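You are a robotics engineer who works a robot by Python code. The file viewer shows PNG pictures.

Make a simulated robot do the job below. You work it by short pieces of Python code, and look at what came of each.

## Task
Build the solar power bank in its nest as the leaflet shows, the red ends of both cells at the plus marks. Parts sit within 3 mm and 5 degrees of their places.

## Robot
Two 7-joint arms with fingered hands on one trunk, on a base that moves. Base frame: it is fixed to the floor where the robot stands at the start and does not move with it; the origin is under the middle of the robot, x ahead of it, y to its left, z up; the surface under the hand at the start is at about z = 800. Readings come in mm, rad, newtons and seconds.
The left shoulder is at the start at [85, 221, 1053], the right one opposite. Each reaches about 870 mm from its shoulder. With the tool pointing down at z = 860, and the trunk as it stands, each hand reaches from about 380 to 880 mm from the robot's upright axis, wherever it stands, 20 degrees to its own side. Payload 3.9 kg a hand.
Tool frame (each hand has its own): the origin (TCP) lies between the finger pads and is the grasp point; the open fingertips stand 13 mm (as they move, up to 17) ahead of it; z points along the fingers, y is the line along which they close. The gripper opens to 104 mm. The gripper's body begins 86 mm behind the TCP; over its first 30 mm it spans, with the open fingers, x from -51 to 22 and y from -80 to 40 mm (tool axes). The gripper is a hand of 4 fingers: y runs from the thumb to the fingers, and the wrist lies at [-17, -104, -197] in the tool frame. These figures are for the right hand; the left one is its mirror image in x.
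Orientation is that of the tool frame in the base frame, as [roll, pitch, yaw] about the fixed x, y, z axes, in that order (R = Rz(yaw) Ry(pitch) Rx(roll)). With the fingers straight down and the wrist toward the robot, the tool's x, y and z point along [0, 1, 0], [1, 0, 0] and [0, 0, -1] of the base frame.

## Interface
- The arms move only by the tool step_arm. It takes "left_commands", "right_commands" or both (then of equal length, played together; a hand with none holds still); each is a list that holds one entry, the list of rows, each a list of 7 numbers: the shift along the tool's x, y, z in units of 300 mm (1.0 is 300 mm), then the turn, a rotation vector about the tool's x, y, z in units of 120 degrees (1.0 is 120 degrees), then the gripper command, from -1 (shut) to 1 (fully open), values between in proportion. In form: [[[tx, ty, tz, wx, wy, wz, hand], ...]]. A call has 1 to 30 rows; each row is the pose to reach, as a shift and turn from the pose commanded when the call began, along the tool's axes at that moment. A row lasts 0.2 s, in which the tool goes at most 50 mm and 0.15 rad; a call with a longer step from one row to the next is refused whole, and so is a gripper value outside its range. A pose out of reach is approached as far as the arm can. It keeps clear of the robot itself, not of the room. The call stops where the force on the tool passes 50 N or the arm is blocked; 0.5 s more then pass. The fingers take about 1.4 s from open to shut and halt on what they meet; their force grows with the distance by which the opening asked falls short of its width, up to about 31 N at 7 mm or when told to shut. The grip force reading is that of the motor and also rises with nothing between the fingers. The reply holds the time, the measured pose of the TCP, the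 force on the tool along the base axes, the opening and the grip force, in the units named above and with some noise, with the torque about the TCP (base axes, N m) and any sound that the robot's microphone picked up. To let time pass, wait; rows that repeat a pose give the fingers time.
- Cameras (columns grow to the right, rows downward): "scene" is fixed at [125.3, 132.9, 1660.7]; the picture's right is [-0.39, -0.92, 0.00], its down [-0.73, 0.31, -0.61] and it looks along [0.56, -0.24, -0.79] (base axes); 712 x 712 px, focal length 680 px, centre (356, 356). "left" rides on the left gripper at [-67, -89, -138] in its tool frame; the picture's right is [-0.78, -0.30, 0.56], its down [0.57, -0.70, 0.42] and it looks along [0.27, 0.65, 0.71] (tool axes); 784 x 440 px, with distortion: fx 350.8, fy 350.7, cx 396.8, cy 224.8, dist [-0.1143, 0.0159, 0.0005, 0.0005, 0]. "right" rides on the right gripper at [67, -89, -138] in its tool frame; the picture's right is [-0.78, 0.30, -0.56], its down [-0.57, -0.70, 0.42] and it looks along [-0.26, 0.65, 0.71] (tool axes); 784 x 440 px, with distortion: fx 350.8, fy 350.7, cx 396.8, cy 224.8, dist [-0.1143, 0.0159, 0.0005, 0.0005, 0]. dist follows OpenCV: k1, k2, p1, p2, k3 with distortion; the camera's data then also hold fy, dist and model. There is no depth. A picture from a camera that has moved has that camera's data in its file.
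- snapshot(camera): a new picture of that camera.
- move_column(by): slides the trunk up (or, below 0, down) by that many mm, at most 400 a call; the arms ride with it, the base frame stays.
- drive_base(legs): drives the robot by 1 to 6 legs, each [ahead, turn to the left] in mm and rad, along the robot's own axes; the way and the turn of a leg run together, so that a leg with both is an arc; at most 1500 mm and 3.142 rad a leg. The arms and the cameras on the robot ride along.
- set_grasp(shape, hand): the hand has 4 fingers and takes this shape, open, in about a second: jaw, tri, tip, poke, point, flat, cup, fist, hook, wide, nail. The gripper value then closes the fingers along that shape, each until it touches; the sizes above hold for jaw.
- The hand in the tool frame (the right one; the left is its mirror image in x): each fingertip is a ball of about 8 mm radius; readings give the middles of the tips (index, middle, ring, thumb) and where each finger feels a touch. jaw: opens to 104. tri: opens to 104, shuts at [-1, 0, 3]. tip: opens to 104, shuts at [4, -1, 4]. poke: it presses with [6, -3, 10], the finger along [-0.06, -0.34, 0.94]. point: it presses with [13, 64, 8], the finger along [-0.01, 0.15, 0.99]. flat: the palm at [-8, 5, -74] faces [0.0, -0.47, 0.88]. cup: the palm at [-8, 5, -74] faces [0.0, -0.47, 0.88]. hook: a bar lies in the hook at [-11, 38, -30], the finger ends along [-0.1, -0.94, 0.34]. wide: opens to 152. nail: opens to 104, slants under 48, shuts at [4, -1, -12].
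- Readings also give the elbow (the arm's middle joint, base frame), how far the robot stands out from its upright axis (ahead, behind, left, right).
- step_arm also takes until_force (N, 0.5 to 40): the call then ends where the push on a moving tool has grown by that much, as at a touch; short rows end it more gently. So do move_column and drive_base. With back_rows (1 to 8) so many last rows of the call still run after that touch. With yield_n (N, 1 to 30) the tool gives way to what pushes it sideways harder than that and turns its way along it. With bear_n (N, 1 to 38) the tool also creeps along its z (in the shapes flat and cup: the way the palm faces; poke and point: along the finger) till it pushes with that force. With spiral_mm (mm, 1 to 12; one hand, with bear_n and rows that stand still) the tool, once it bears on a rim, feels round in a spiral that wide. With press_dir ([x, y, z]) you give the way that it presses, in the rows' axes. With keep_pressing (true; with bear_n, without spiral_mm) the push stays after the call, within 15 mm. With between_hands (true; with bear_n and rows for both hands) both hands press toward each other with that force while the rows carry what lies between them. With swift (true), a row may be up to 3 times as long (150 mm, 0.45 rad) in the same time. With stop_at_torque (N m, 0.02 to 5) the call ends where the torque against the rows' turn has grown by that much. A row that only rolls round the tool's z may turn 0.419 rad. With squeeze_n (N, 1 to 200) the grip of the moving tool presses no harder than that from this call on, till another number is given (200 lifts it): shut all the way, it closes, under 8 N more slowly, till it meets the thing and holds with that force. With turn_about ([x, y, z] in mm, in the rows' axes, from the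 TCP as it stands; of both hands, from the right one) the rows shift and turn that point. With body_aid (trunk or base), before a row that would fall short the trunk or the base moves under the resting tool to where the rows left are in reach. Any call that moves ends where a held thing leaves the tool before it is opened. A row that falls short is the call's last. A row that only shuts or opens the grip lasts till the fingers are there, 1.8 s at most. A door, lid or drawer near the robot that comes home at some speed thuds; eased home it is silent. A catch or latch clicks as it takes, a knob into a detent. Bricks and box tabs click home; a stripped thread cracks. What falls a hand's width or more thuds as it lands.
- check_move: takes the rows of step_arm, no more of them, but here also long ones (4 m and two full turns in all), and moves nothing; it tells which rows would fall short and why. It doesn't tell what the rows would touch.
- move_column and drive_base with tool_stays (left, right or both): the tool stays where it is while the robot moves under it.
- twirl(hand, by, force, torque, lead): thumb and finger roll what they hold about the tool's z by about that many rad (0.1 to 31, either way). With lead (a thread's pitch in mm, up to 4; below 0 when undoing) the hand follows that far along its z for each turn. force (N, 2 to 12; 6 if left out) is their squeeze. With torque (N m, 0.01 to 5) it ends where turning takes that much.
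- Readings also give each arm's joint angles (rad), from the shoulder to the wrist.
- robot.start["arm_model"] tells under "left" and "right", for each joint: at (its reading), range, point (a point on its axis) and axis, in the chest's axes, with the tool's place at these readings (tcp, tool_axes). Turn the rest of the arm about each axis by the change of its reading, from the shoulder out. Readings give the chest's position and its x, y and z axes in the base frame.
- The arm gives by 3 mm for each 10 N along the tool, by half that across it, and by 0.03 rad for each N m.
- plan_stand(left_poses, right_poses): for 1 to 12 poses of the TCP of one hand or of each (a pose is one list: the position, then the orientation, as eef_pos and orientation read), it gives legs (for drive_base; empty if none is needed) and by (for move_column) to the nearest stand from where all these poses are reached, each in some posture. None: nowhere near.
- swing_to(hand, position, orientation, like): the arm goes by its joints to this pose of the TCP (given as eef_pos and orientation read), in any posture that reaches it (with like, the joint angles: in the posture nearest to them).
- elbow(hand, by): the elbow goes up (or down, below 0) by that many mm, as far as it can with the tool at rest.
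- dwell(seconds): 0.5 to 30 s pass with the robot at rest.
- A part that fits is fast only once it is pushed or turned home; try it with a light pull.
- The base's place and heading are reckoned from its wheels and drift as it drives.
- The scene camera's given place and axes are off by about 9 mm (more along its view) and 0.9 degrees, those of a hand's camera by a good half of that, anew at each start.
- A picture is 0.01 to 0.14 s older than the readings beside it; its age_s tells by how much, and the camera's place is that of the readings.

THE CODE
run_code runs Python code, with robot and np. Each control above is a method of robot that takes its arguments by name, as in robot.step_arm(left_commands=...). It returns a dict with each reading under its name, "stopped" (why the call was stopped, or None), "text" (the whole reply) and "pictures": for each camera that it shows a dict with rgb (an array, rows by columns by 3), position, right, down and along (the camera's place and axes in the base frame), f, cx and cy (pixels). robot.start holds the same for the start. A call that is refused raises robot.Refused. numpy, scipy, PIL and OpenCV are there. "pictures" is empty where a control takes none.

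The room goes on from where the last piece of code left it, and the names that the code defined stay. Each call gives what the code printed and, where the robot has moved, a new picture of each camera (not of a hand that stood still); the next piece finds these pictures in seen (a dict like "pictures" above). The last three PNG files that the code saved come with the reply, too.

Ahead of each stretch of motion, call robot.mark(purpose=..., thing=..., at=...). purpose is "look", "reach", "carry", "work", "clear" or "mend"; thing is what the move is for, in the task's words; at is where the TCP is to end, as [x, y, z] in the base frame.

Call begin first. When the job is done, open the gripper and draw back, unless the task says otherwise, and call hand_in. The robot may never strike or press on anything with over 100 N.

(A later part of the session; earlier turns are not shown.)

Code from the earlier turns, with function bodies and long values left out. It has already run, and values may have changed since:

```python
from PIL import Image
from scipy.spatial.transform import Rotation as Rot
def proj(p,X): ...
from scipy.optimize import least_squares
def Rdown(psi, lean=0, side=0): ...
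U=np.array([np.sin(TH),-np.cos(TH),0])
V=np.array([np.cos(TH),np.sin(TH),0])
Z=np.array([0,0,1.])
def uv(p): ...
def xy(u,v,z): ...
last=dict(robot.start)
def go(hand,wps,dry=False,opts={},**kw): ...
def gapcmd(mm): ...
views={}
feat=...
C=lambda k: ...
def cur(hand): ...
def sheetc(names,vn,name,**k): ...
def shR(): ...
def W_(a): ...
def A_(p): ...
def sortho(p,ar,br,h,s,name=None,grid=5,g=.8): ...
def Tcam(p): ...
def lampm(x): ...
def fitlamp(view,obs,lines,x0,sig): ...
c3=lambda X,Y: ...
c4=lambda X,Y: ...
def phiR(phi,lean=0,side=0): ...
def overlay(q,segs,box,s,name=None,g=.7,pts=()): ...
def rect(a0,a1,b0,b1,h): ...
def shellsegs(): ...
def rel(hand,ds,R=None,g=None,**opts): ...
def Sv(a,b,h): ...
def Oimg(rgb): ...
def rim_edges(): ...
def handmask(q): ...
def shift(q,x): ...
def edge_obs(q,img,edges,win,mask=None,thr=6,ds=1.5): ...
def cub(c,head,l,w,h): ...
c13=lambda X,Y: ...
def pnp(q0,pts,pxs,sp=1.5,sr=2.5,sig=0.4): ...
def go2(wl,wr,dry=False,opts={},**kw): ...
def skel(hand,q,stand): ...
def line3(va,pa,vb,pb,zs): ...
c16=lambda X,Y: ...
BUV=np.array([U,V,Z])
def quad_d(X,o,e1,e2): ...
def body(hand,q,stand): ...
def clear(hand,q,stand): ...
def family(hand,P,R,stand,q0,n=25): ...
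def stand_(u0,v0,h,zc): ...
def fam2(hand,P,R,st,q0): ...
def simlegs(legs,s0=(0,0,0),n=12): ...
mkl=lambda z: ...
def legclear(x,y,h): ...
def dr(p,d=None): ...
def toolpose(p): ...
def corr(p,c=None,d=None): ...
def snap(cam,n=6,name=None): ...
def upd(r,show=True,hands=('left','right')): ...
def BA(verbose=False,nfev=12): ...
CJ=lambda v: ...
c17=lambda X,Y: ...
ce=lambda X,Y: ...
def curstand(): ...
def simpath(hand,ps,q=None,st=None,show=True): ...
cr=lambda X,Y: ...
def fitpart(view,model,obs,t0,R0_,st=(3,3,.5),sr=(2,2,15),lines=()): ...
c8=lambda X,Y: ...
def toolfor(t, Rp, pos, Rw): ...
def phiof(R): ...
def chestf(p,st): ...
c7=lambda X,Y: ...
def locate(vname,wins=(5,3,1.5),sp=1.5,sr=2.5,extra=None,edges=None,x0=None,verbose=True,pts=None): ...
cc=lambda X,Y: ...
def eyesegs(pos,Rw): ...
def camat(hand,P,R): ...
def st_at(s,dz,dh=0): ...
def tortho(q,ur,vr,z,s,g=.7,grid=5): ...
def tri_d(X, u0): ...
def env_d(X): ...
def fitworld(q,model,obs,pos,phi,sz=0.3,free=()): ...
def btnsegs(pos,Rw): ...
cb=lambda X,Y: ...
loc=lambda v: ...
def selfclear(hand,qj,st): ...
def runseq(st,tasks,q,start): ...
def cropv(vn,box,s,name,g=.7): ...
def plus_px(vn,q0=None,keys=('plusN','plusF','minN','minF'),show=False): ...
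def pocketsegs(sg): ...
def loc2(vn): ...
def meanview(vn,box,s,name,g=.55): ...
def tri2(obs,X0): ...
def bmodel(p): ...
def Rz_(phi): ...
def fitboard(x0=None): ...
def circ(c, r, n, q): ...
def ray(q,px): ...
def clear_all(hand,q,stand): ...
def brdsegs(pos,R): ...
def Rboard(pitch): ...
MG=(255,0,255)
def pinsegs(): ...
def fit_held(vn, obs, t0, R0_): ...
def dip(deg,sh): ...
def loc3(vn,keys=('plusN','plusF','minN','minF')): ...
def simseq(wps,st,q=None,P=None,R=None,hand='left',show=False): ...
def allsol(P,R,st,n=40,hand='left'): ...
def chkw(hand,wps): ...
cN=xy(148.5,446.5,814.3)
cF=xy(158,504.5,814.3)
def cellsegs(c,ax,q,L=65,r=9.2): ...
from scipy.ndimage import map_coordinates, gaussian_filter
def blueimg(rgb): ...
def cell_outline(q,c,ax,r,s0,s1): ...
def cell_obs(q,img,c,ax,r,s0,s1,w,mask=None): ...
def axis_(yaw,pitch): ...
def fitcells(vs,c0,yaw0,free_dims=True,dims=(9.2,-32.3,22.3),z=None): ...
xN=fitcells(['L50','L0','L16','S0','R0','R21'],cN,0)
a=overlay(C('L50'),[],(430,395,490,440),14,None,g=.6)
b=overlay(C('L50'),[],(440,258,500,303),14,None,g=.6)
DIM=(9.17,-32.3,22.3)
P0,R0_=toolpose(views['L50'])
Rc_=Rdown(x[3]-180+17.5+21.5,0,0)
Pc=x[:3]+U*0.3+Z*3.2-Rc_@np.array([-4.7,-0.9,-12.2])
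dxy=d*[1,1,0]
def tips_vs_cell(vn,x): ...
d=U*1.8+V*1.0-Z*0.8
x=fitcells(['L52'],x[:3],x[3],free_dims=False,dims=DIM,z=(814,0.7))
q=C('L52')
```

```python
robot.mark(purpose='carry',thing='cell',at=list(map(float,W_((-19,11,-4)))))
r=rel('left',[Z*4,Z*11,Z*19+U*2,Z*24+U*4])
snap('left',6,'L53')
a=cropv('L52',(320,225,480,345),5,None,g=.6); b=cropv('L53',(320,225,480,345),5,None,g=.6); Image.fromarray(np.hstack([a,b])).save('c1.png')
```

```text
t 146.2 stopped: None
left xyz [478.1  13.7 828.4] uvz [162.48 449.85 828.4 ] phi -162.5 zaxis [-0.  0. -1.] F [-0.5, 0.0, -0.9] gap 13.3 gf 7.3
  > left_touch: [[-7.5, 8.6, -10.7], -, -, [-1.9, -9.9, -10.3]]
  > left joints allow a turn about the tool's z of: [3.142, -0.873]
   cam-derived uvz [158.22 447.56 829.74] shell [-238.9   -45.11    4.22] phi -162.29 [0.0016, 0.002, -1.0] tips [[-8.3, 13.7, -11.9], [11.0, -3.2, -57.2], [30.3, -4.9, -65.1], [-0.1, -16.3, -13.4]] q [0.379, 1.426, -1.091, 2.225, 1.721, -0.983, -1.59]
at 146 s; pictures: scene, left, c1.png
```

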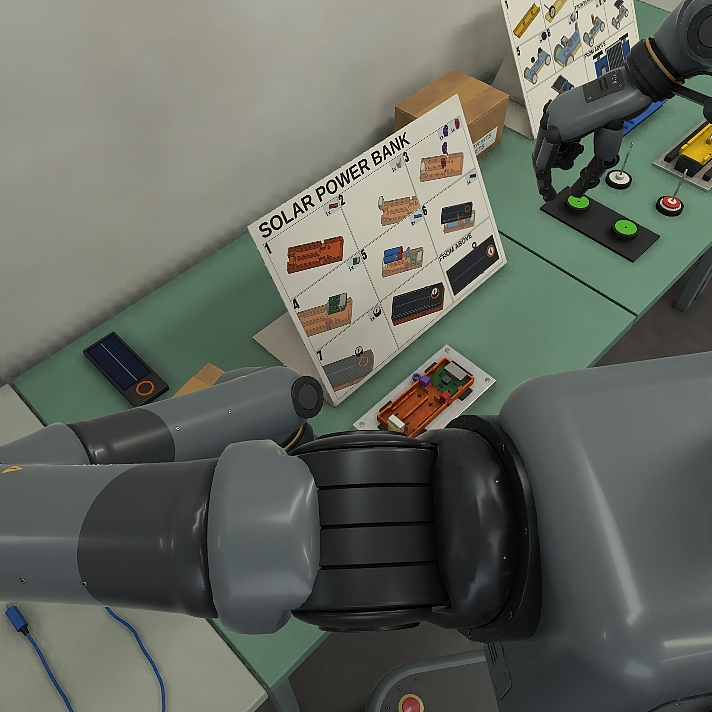

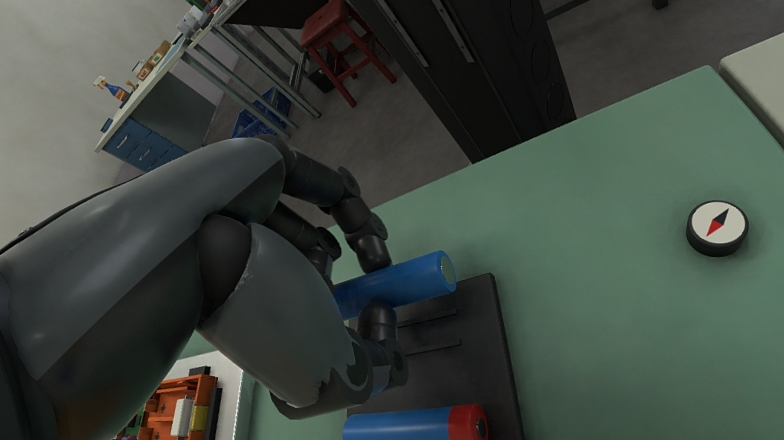

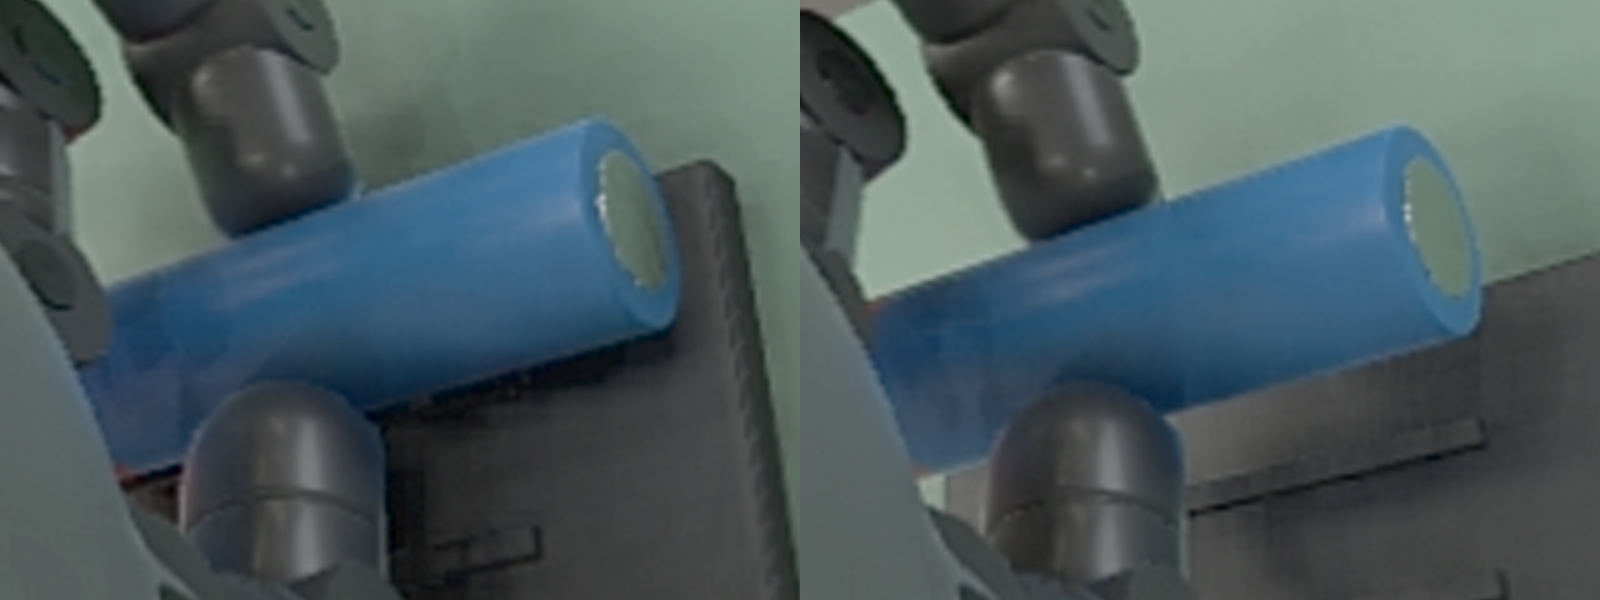

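```python
def fit_inhand(vn,c0,ax0,sc=(1,1,.6),sa=3):
    q=Tcam(views[vn]); img=blueimg(q['rgb']); e1=np.cross(ax0,[0,0,1.]); e1/=np.linalg.norm(e1); e2=np.cross(ax0,e1)
    def pose(x): a=ax0+e1*x[3]+e2*x[4]; return c0+x[:3],a/np.linalg.norm(a)
    x=np.zeros(5)
    for w in (4,2,1.5):
        O=cell_obs(q,img,*pose(x),*DIM,w)
        def f(x):
            a=proj(q,cell_outline(q,*pose(x),*DIM)[0]); return np.r_[[(a[j]-p)@n/0.4 for j,p,n in O],x/np.r_[sc,np.radians([sa,sa])]]
        s=least_squares(f,x,loss='cauchy'); x=s.x
    c,a=pose(x); print(vn,'cell in tool',c,a.round(3),'dx',x[:3],np.degrees(x[3:]),'n',len(O),'med',np.median(np.abs(s.fun)).round(2)); return c,a
P,R=toolpose(views['L52']); c0=R.T@(x[:3]-P); a0=R.T@axis_(x[3],0); print(c0)
c0[2]=-12.65+3.7
cT,aT=fit_inhand('L52',c0,a0,sa=0.7)
cT,aT=fit_inhand('L53',cT,aT,sc=(.6,.6,.5),sa=1.5)
def cell_tool(cT,aT,pos,lean):
    # tool pose that lays the cell along +a at pos; lean>0 lifts the index side
    zt=np.array([0,0,-1.]); zt=zt-aT*(zt@aT); zt/=np.linalg.norm(zt); Mt=np.array([aT,np.cross(zt,aT),zt]).T
    Rw=shR()@Rot.from_euler('x',-lean,degrees=True).as_matrix(); R=Rw@Mt.T; return pos-R@cT,R
Pp,Rp=cell_tool(cT,aT,W_((-23.9,11,13.5)),-4); print(A_(Pp),phiof(Rp),shR().T@Rp[:,2])
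wps=[(xy(260,475,845),Rp),(Pp+Z*16-U*15,Rp),(Pp+Z*10,Rp),(Pp,Rp)]
ps=go('left',wps,dry=True,smooth=0.4,step=32); simpath('left',ps); print([ (A_(p[0]+p[1]@cT)).round().tolist() for p in ps])
```

```text
[-4.89 -0.23 -7.31]
L52 cell in tool [-5.14 -0.88 -8.23] [0.95 0.31 0.02] dx [-0.25 -0.65  0.72] [-0.87 -1.44] n 33 med 0.54
L53 cell in tool [-4.51  0.23 -6.25] [ 0.96  0.29 -0.02] dx [0.64 1.11 1.99] [1.17 2.7 ] n 38 med 0.58
[-19.8   12.97   7.28] -163.11669868054804 [-0.02  0.07 -1.  ]
9 rows; every row is in reach
left min clear (40, 'leaflet', 'wrist') end (40, 'leaflet', 'wrist') maxerr 0.2 q_end [ 0.77  0.78 -1.13  1.68  1.62 -1.22 -1.37]
[[-230.0, -43.0, 12.0], [-205.0, -37.0, 16.0], [-175.0, -29.0, 21.0], [-146.0, -21.0, 25.0], [-116.0, -12.0, 27.0], [-87.0, -3.0, 28.0], [-57.0, 5.0, 29.0], [-32.0, 11.0, 24.0], [-24.0, 11.0, 14.0]]
at 146 s; pictures: scene
```

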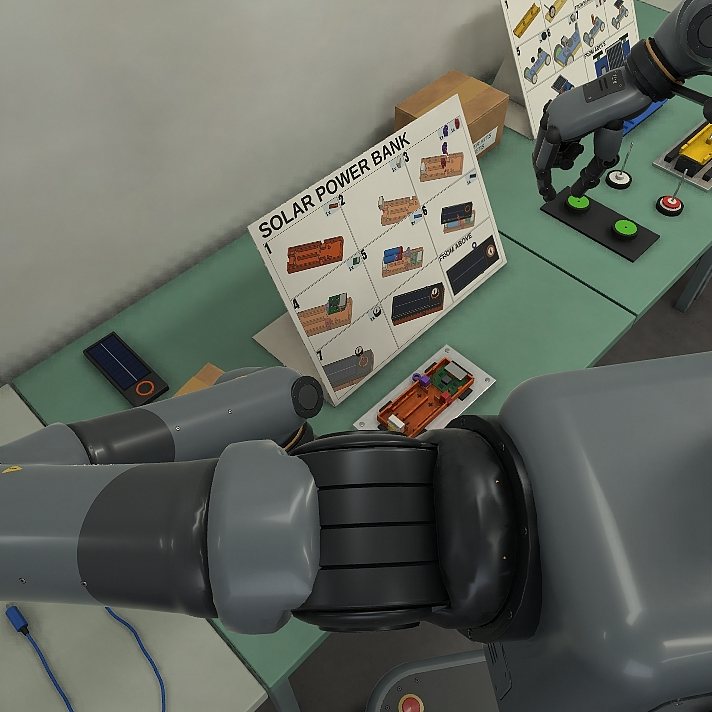

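```python
c0[2]=-8.4
cT,aT=fit_inhand('L52',c0,a0,sc=(2,2,.03),sa=0.15)
c1=cT+[0,0,0.15]
cT,aT=fit_inhand('L53',c1,aT,sc=(1,1,.03),sa=0.3)
Pp,Rp=cell_tool(cT,aT,W_((-23.9,11,13.5)),-4); print(A_(Pp),phiof(Rp))
wps=[(xy(260,475,847),Rp),(Pp+Z*17-U*15,Rp),(Pp+Z*10,Rp),(Pp,Rp)]
r=go('left',wps,smooth=0.4,step=32)
snap('left',6,'L54')
q=loc3('L54',('minN','minF'))
cT2,aT2=fit_inhand('L54',cT,aT,sc=(1,1,.03),sa=0.3)
Pt,Rt=views['L54']['tooltrue']; print(A_(Pt+Rt@cT2),shR().T@Rt@aT2)
def platesegs(): return [(MG,[W_((a,s*6,0)),W_((a,s*16,0))]) for a in (-57.6,10.3) for s in (1,-1)]
overlay(q,shellsegs()+platesegs()+cellsegs(Pt+Rt@cT2,Rt@aT2,q),(310,205,550,385),5,'c1.png',g=.6);
```

```text
L52 cell in tool [-5.08 -0.97 -8.4 ] [ 0.96  0.29 -0.  ] dx [-0.18 -0.74  0.  ] [ 0.   -0.03] n 33 med 0.51
L53 cell in tool [-5.14 -1.18 -8.24] [0.95 0.3  0.  ] dx [-0.06 -0.21  0.  ] [-0.57 -0.08] n 37 med 0.66
[-18.64  12.01   5.31] -162.2457997663574
t 148.5 stopped: None
left xyz [ 611.5 -171.3  827.9] uvz [383.5  506.17 827.9 ] phi -162.5 zaxis [ 0.07  0.03 -1.  ] F [-0.3, -0.3, -0.2] gap 13.2 gf 7.3
  > left_touch: [[-5.8, 6.7, -10.6], -, -, [-0.1, -9.8, -12.6]]
  > left joints allow a turn about the tool's z of: [2.618, -3.316]
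   cam-derived uvz [378.87 505.43 828.6 ] shell [-18.13  12.28   3.08] phi -162.24 [0.0666, 0.0243, -0.9975] tips [[-8.3, 13.7, -11.9], [11.0, -3.2, -57.2], [30.3, -4.9, -65.1], [1.1, -15.4, -13.2]] q [0.763, 0.787, -1.133, 1.686, 1.613, -1.189, -1.381]
L54 n 132 rms px 0.29 ptres [] dx [-0.44 -1.37 -0.34 -0.63 -0.06 -0.7 ] tool in shell [-16.97  11.28   2.8 ] read [-18.13  12.28   3.08]
L54 cell in tool [-4.78 -1.3  -8.25] [0.93 0.38 0.03] dx [ 0.36 -0.12 -0.  ] [-4.37 -1.42] n 42 med 0.81
[-21.94  10.49  11.  ] [ 1.   -0.07 -0.03]
at 148 s; pictures: scene, left, c1.png
```

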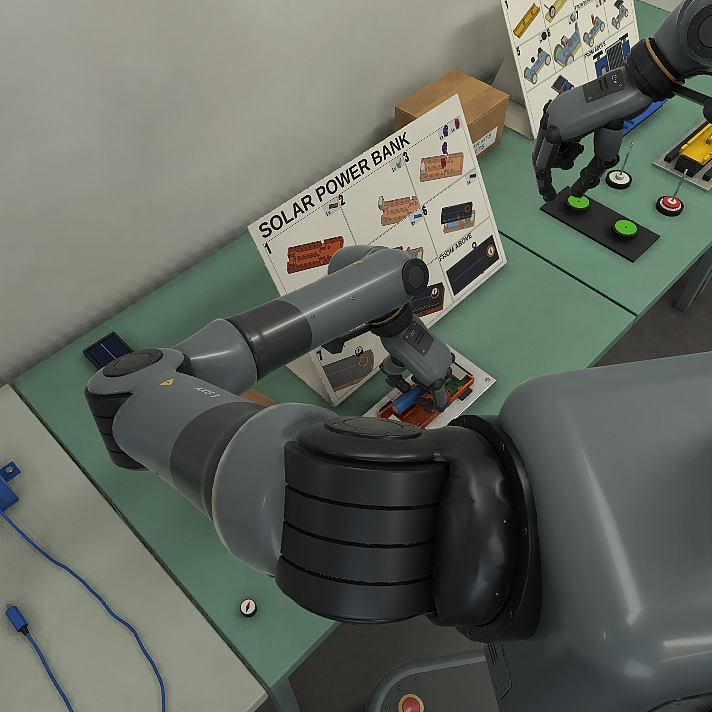

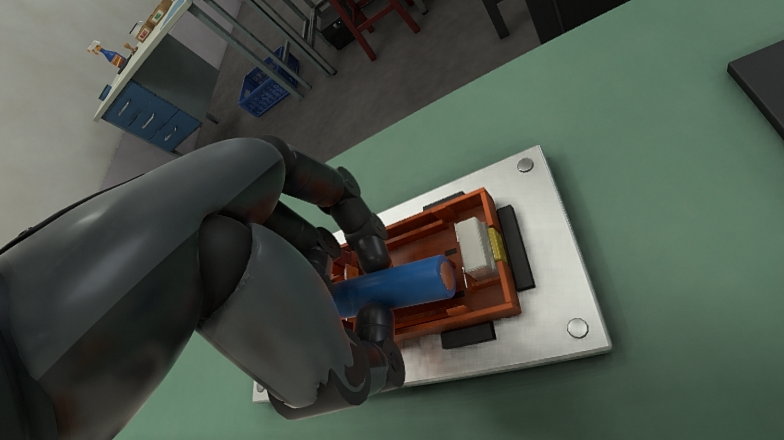

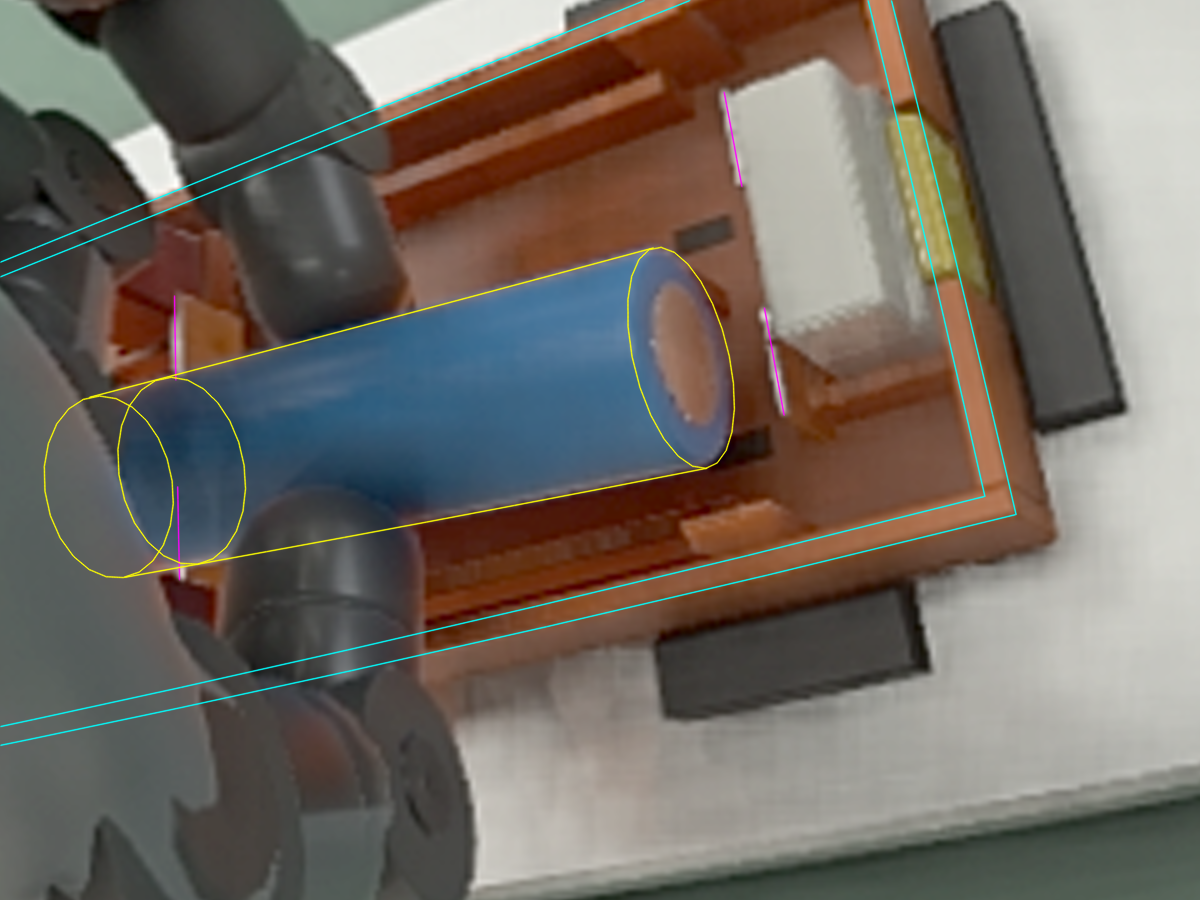

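```python
cT,aT=cT2,aT2
def align_cell(vn,b,dh=0,fa=1.0):
    P0,R0_=cur('left'); Pt,Rt=views[vn]['tooltrue']; c=Pt+Rt@cT; ax=shR().T@Rt@aT
    dR=Rot.from_euler('z',-np.arctan2(ax[1],ax[0])).as_matrix(); e=np.array([-23.9,b,0])-A_(c); e[2]=dh
    d=dR@(Pt-c)+c-Pt+shR()@e*fa; print('err',e,'yaw',np.degrees(np.arctan2(ax[1],ax[0]))); return d,dR@R0_
d,Rn=align_cell('L54',11,0,0.9)
r=rel('left',[d*0.6+Z*0.3,d],R=[Rn,Rn])
def look_cell(vn):
    global cT,aT
    snap('left',6,vn); q=loc3(vn,('minN','minF'))
    cT,aT=fit_inhand(vn,cT,aT,sc=(1,1,.03),sa=0.5)
    Pt,Rt=views[vn]['tooltrue']; print('cell',A_(Pt+Rt@cT),(shR().T@Rt@aT).round(3))
    overlay(q,shellsegs()+platesegs()+cellsegs(Pt+Rt@cT,Rt@aT,q),(310,205,550,385),5,'c1.png',g=.6)
look_cell('L55')
```

```text
err [-1.96  0.51  0.  ] yaw -4.293013593858786
t 149.3 stopped: None
left xyz [ 610.7 -169.5  827.9] uvz [381.53 506.08 827.9 ] phi -158.2 zaxis [ 0.06  0.03 -1.  ] F [0.2, -0.2, -0.1] gap 13.2 gf 7.2
  > left_touch: [[-6.3, 7.0, -10.9], -, -, [-0.2, -10.2, -11.0]]
  > left joints allow a turn about the tool's z of: [2.618, -3.316]
   cam-derived uvz [378.02 506.62 827.6 ] shell [-18.98  13.48   2.08] phi -157.85 [0.0635, 0.0323, -0.9975] tips [[-8.3, 13.7, -11.9], [11.0, -3.2, -57.2], [30.3, -4.9, -65.1], [1.1, -15.4, -13.2]] q [0.74, 0.812, -1.124, 1.716, 1.593, -1.148, -1.311]
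L55 n 127 rms px 0.27 ptres [] dx [-1.59 -0.1   0.55 -0.63  0.47 -1.01] tool in shell [-19.45  11.77   2.69] read [-18.98  13.48   2.08]
L55 cell in tool [-4.72 -1.31 -8.25] [0.93 0.37 0.03] dx [ 0.06 -0.   -0.  ] [ 0.1  -0.21] n 42 med 0.62
cell [-24.27  10.63  10.91] [ 1.    0.   -0.04]
at 149 s; pictures: scene, left, c1.png
```

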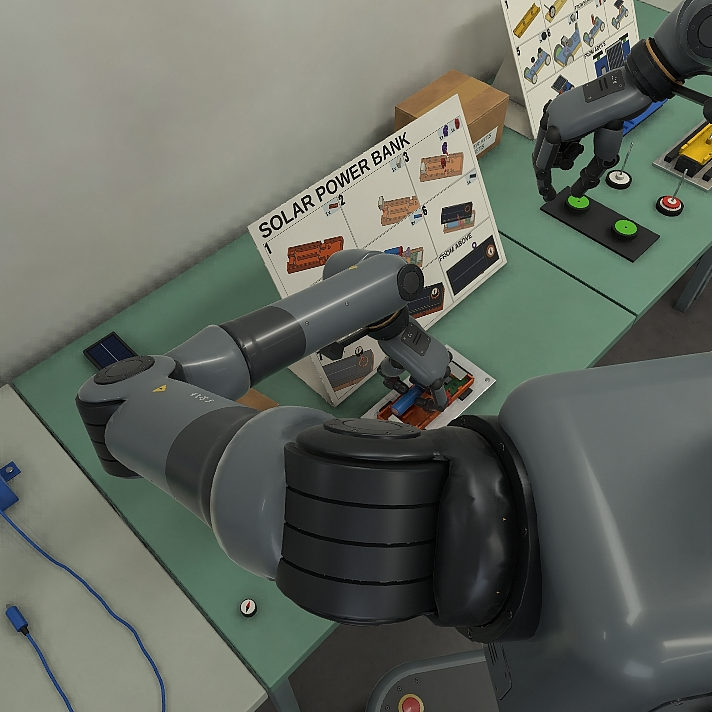

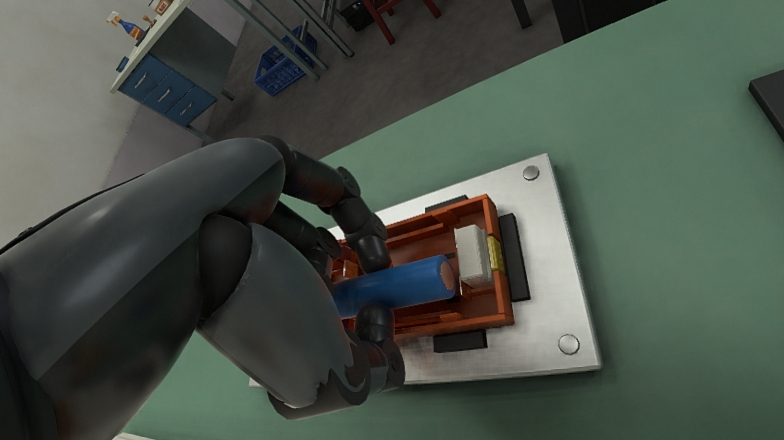

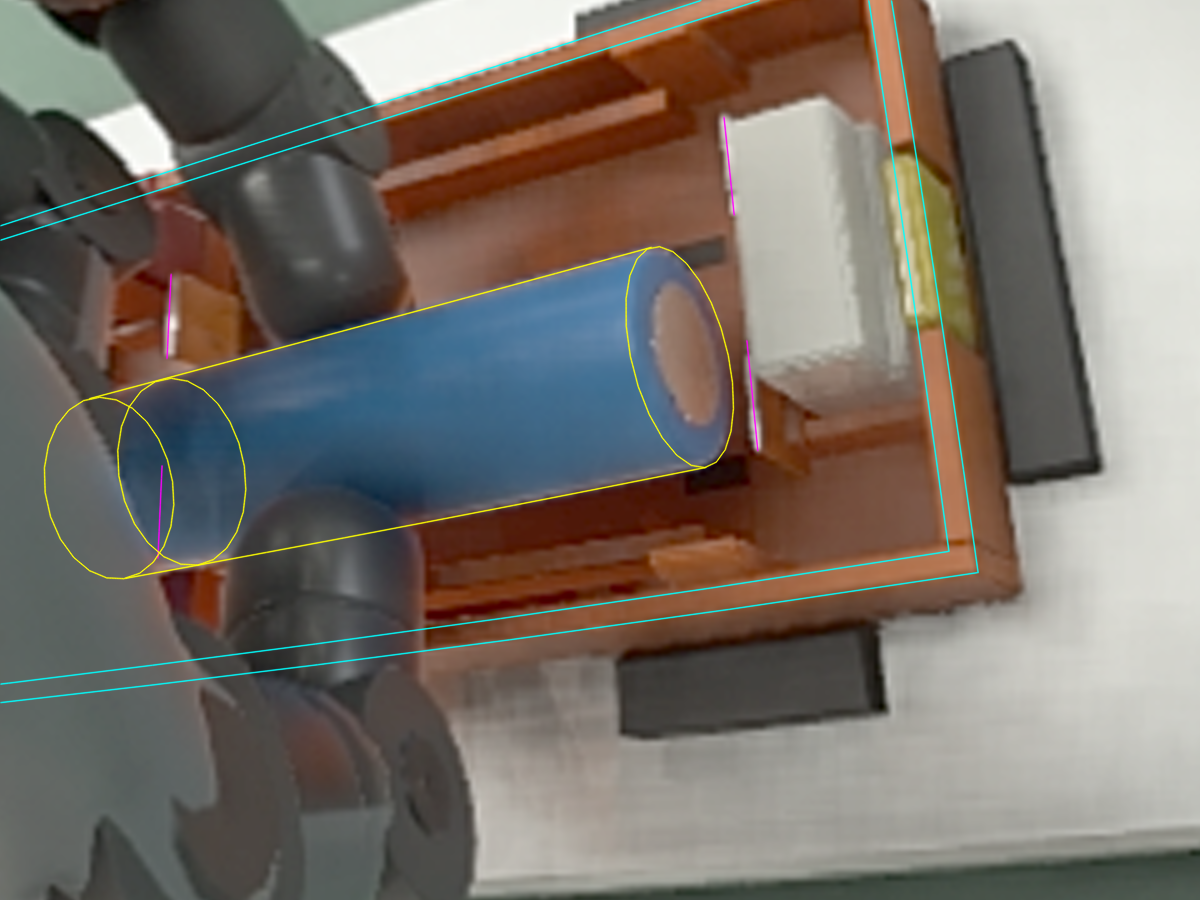

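```python
d=Sv(0.3,0.3,0)
r=rel('left',[d-Z*1.5,d-Z*3.2,d-Z*5,d-Z*6.8,d-Z*8.6,d-Z*10.4],until_force=2.2)
look_cell('L56')
```

```text
t 151.1 stopped: stopped in row 6 (left hand): the force on the tool changed by as much as was asked; the commanded pose now lies on the row's line, as far along as the tool got
left xyz [ 611.5 -168.6  821.2] uvz [380.98 507.16 821.2 ] phi -158.2 zaxis [ 0.07  0.03 -1.  ] F [0.4, -1.1, -0.4] gap 13.1 gf 7.1
  > left_touch: [[-6.0, 8.6, -9.8], -, -, [-1.2, -10.3, -11.8]]
  > left joints allow a turn about the tool's z of: [2.618, -3.142]
  > stopped in row 6 (left hand): the force on the tool changed by as much as was asked; the commanded pose now lies on the row's line, as far along as the tool got
   cam-derived uvz [377.   505.82 820.87] shell [-20.    12.67  -4.66] phi -157.94 [0.0654, 0.0305, -0.9974] tips [[-8.3, 13.7, -11.9], [11.0, -3.2, -57.2], [30.3, -4.9, -65.1], [1.5, -15.3, -14.3]] q [0.735, 0.803, -1.127, 1.698, 1.588, -1.143, -1.323]
L56 n 121 rms px 0.30 ptres [] dx [-0.04 -0.81  0.45 -0.   -0.02 -0.68] tool in shell [-19.3   12.28  -4.2 ] read [-20.    12.67  -4.66]
L56 cell in tool [-4.09 -0.81 -8.25] [0.93 0.36 0.07] dx [ 0.63  0.49 -0.  ] [ 0.78 -2.49] n 36 med 0.73
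cell [-23.35  10.91   3.99] [ 1.    0.02 -0.08]
at 151 s; pictures: scene, left, c1.png
```

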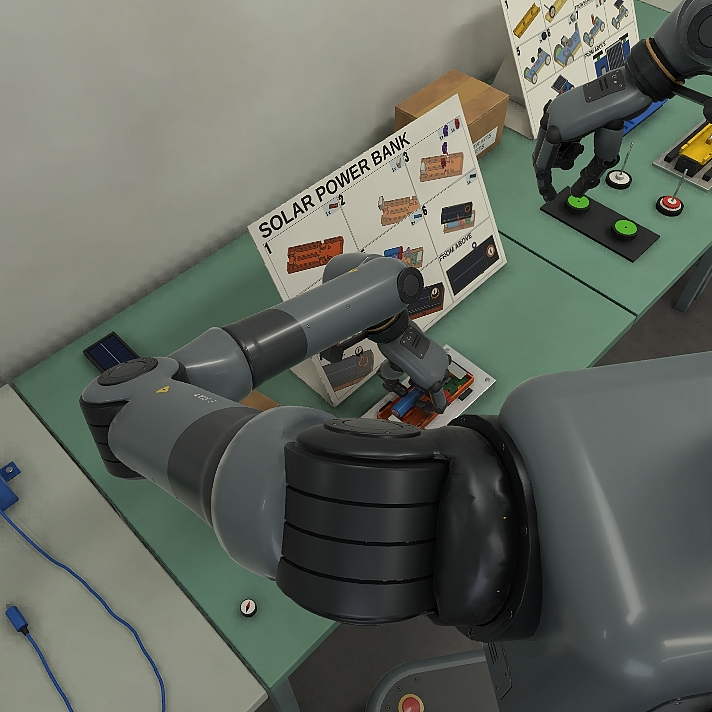

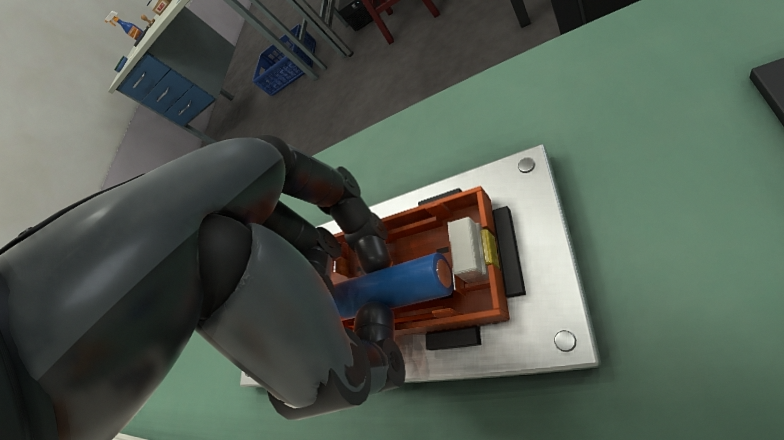

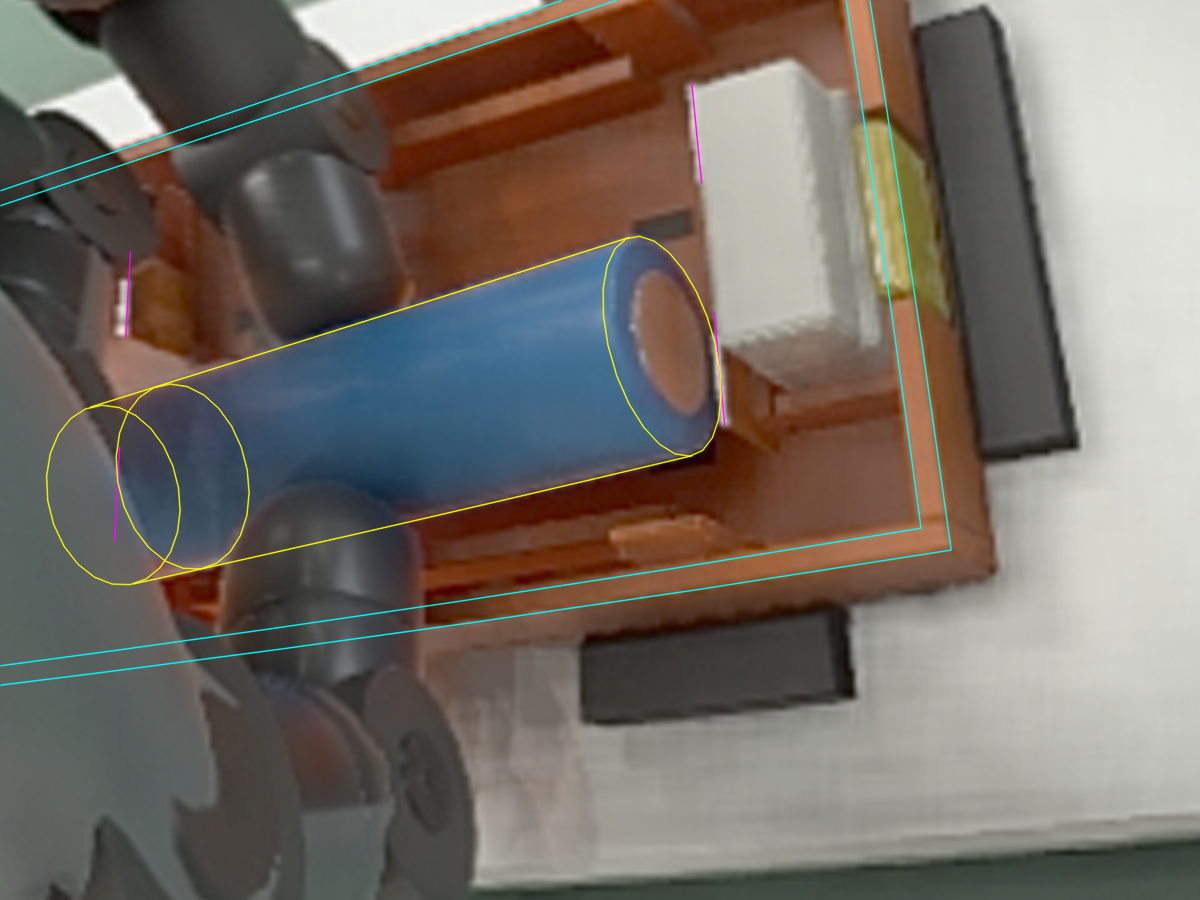

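```python
P0,R0_=cur('left'); Pt,Rt=views['L56']['tooltrue']; piv=Pt+Rt@cT
sh=Sv(1.6,0,0)
steps=[dip(0,sh*0.5),dip(0,sh),dip(2,sh),dip(4,sh)]
r=rel('left',[s[0] for s in steps],R=[s[1] for s in steps],until_force=2.5)
look_cell('L57')
a=cropv('L56',(420,240,480,310),10,None,g=.6); b=cropv('L57',(420,240,480,310),10,None,g=.6); Image.fromarray(np.hstack([a,b])).save('c2.png')
```

```text
t 152.3 stopped: None
left xyz [ 613.1 -169.1  821.5] uvz [382.04 508.46 821.5 ] phi -158.0 zaxis [ 0.09 -0.04 -0.99] F [-0.5, 0.1, -0.5] gap 13.1 gf 6.7
  > left_touch: [[-4.9, 7.8, -10.4], -, -, [-2.4, -10.8, -11.9]]
  > left joints allow a turn about the tool's z of: [3.316, -2.967]
   cam-derived uvz [379.07 507.81 821.42] shell [-17.93  14.67  -4.11] phi -157.65 [0.0898, -0.0383, -0.9952] tips [[-8.3, 13.7, -11.9], [11.0, -3.2, -57.2], [30.3, -4.9, -65.1], [-0.5, -15.9, -13.6]] q [0.698, 0.827, -1.101, 1.724, 1.595, -1.094, -1.379]
L57 n 123 rms px 0.33 ptres [] dx [-1.35 -0.46  0.55 -0.74  0.04 -3.19] tool in shell [-18.05  12.87  -3.47] read [-17.93  14.67  -4.11]
L57 cell in tool [-4.46 -0.85 -8.25] [0.94 0.35 0.07] dx [-0.38 -0.03 -0.  ] [0.82 0.22] n 37 med 0.79
cell [-23.06  11.42   4.37] [1.   0.03 0.  ]
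at 152 s; pictures: scene, left, c1.png, c2.png
```

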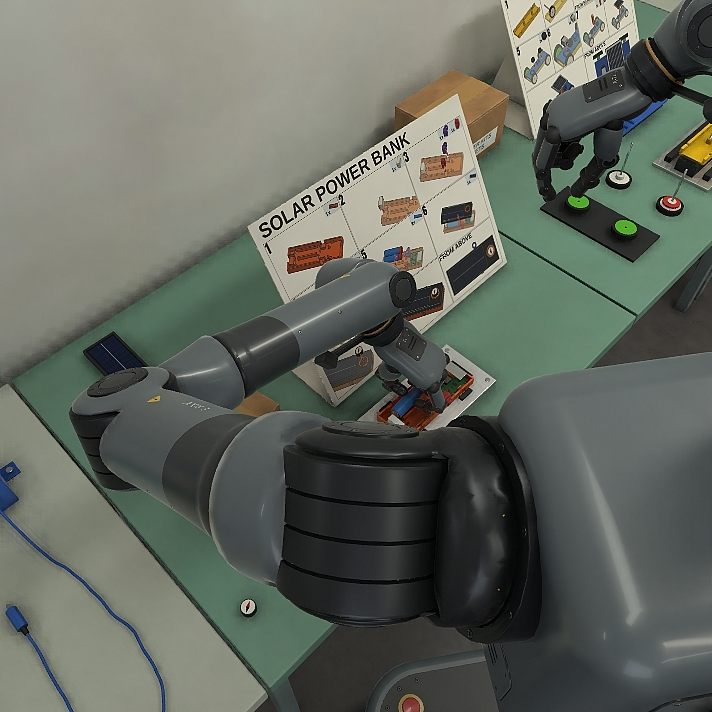

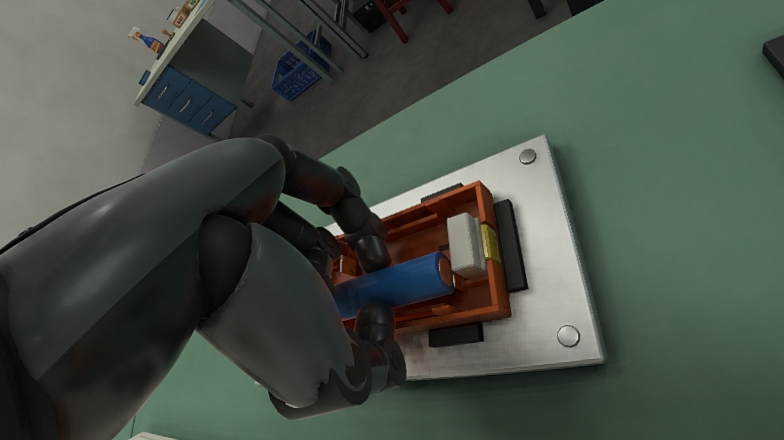

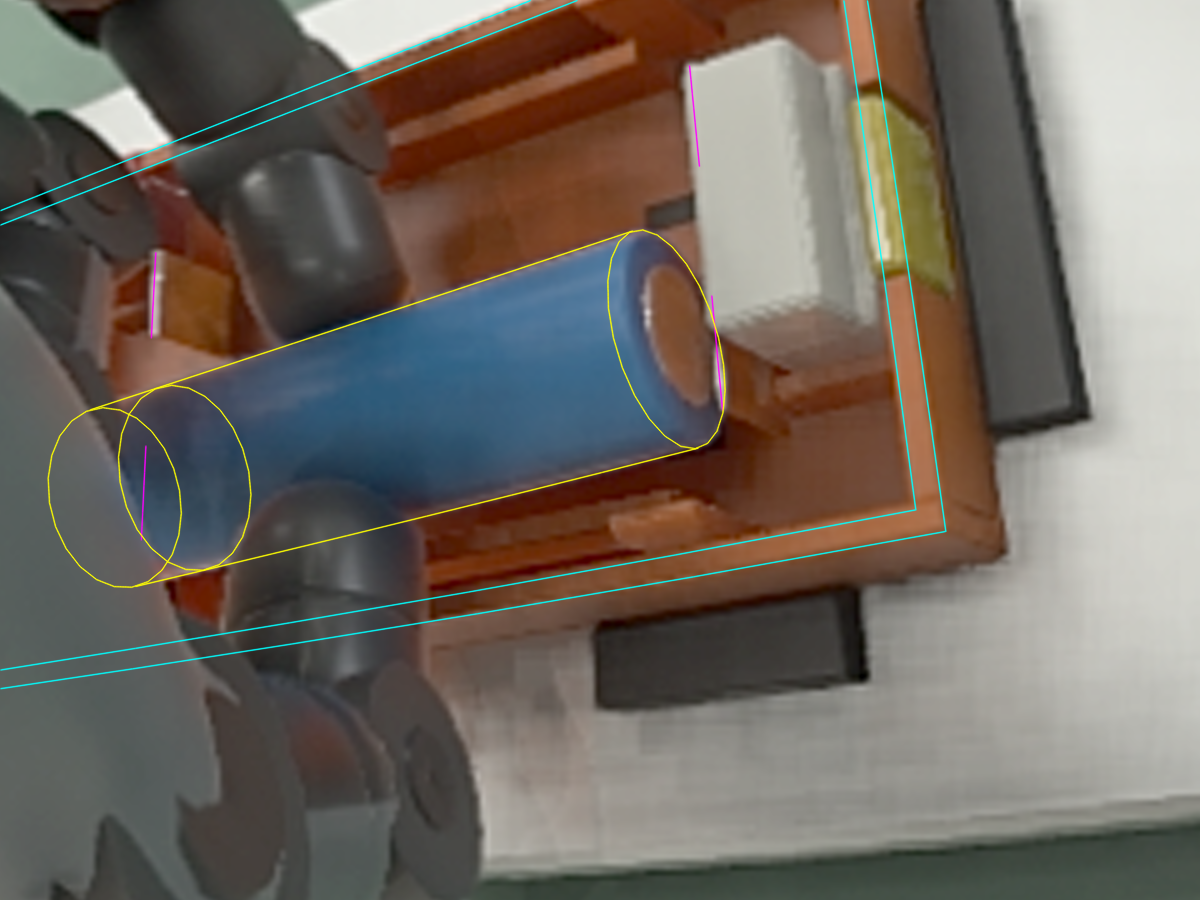

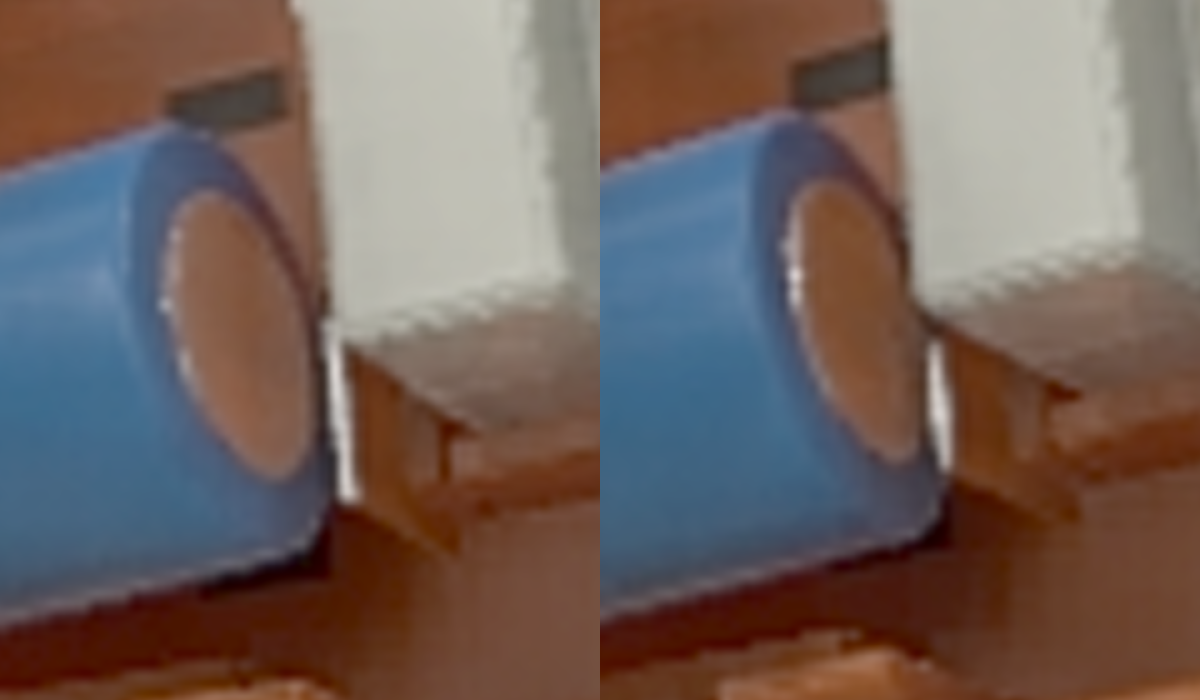

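```python
robot.mark(purpose='clear',thing='cell',at=list(map(float,cur('left')[0]+Z*26)))
g=gapcmd(20); z=np.zeros(3)
r=rel('left',[z,z,Z*1,Z*6,Z*16,Z*26],g=g)
snap('left',6,'L58'); q=loc3('L58',('minN','plusN'))
overlay(q,shellsegs()+platesegs()+cellsegs(W_((-23.8,11,-1.4)),Sv(1,0,0),q),(320,205,580,405),5,'c1.png',g=.6);
```

```text
t 154.5 stopped: None
left xyz [ 611.1 -169.3  848.1] uvz [381.49 506.53 848.1 ] phi -157.9 zaxis [ 0.09 -0.04 -0.99] F [0.5, -0.5, 0.8] gap 20.3 gf 0.0
  > left joints allow a turn about the tool's z of: [3.316, -3.142]
   cam-derived uvz [378.05 508.63 847.69] shell [-18.94  15.48  22.17] phi -157.73 [0.0893, -0.0381, -0.9953] tips [[-8.3, 17.1, -11.8], [11.4, -3.4, -45.9], [30.4, -7.2, -54.8], [-0.7, -19.8, -12.6]] q [0.71, 0.869, -1.073, 1.796, 1.611, -1.121, -1.333]
L58 n 61 rms px 0.54 ptres [] dx [ 0.18 -0.38  0.23 -0.16 -0.18 -0.43] tool in shell [-18.51  15.48  22.41] read [-18.94  15.48  22.17]
at 154 s; pictures: scene, left, c1.png
```

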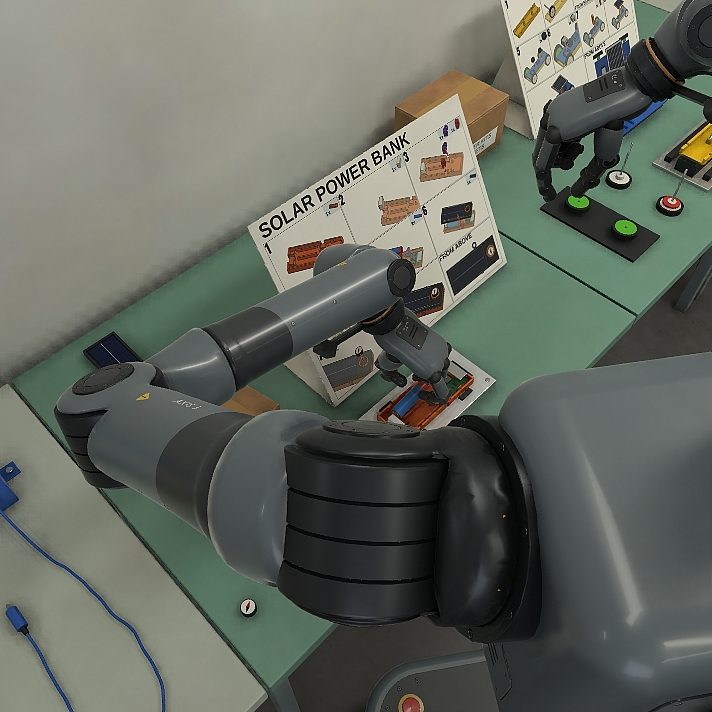

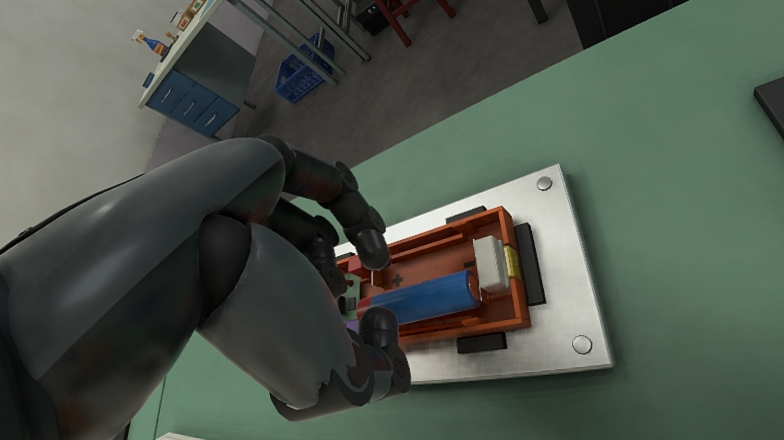

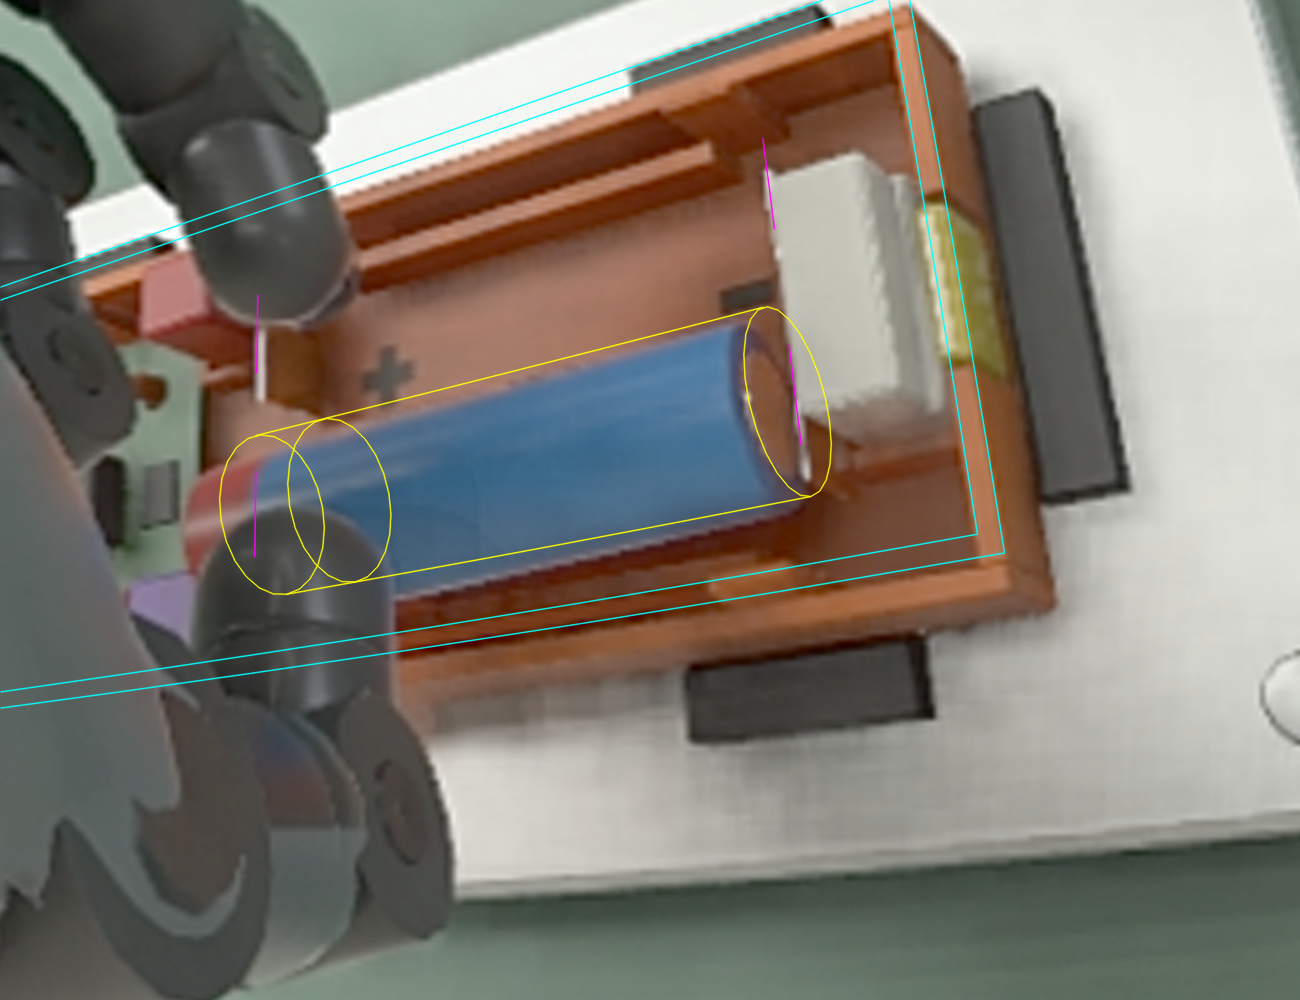

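```python
q=locate('L58',wins=(10,5,3,1.5))
overlay(q,shellsegs()+platesegs()+cellsegs(W_((-23.8,11,-1.4)),Sv(1,0,0),q),(320,165,620,405),4.5,'c1.png',g=.6,pts=[((255,0,0),feat[k]) for k in ('scrFL','scrNL','plFL','plNL')]);
snap('right',6,'R23'); snap('scene',6,'S7')
qr=locate('R23'); c=proj(qr,W_((-20,0,0)))[0]; x0,y0=int(c[0])-50,int(c[1])-60
a=overlay(qr,shellsegs(),(x0,y0,x0+100,y0+120),7,None,g=.6)
b=overlay(C('S7'),shellsegs(),(380,335,480,455),7,None,g=.6); Image.fromarray(np.hstack([a,b])).save('c2.png')
P,R=toolpose(views['L58']); print(A_(P), last['left_eef_pos'])
```

```text
L58 n 154 rms px 0.28 ptres [] dx [-2.66 -1.32  0.69 -1.08  0.43 -2.09] tool in shell [-18.69  12.2   22.98] read [-18.94  15.48  22.17]
R23 n 191 rms px 0.99 ptres [] dx [ 1.71  0.93 -4.87  0.92  1.09 -4.28] tool in shell [155.96 -38.55 310.28] read [155.86 -40.43 315.21]
[-18.94  15.48  22.17] [611.1, -169.3, 848.1]
at 154 s; pictures: c1.png, c2.png
```

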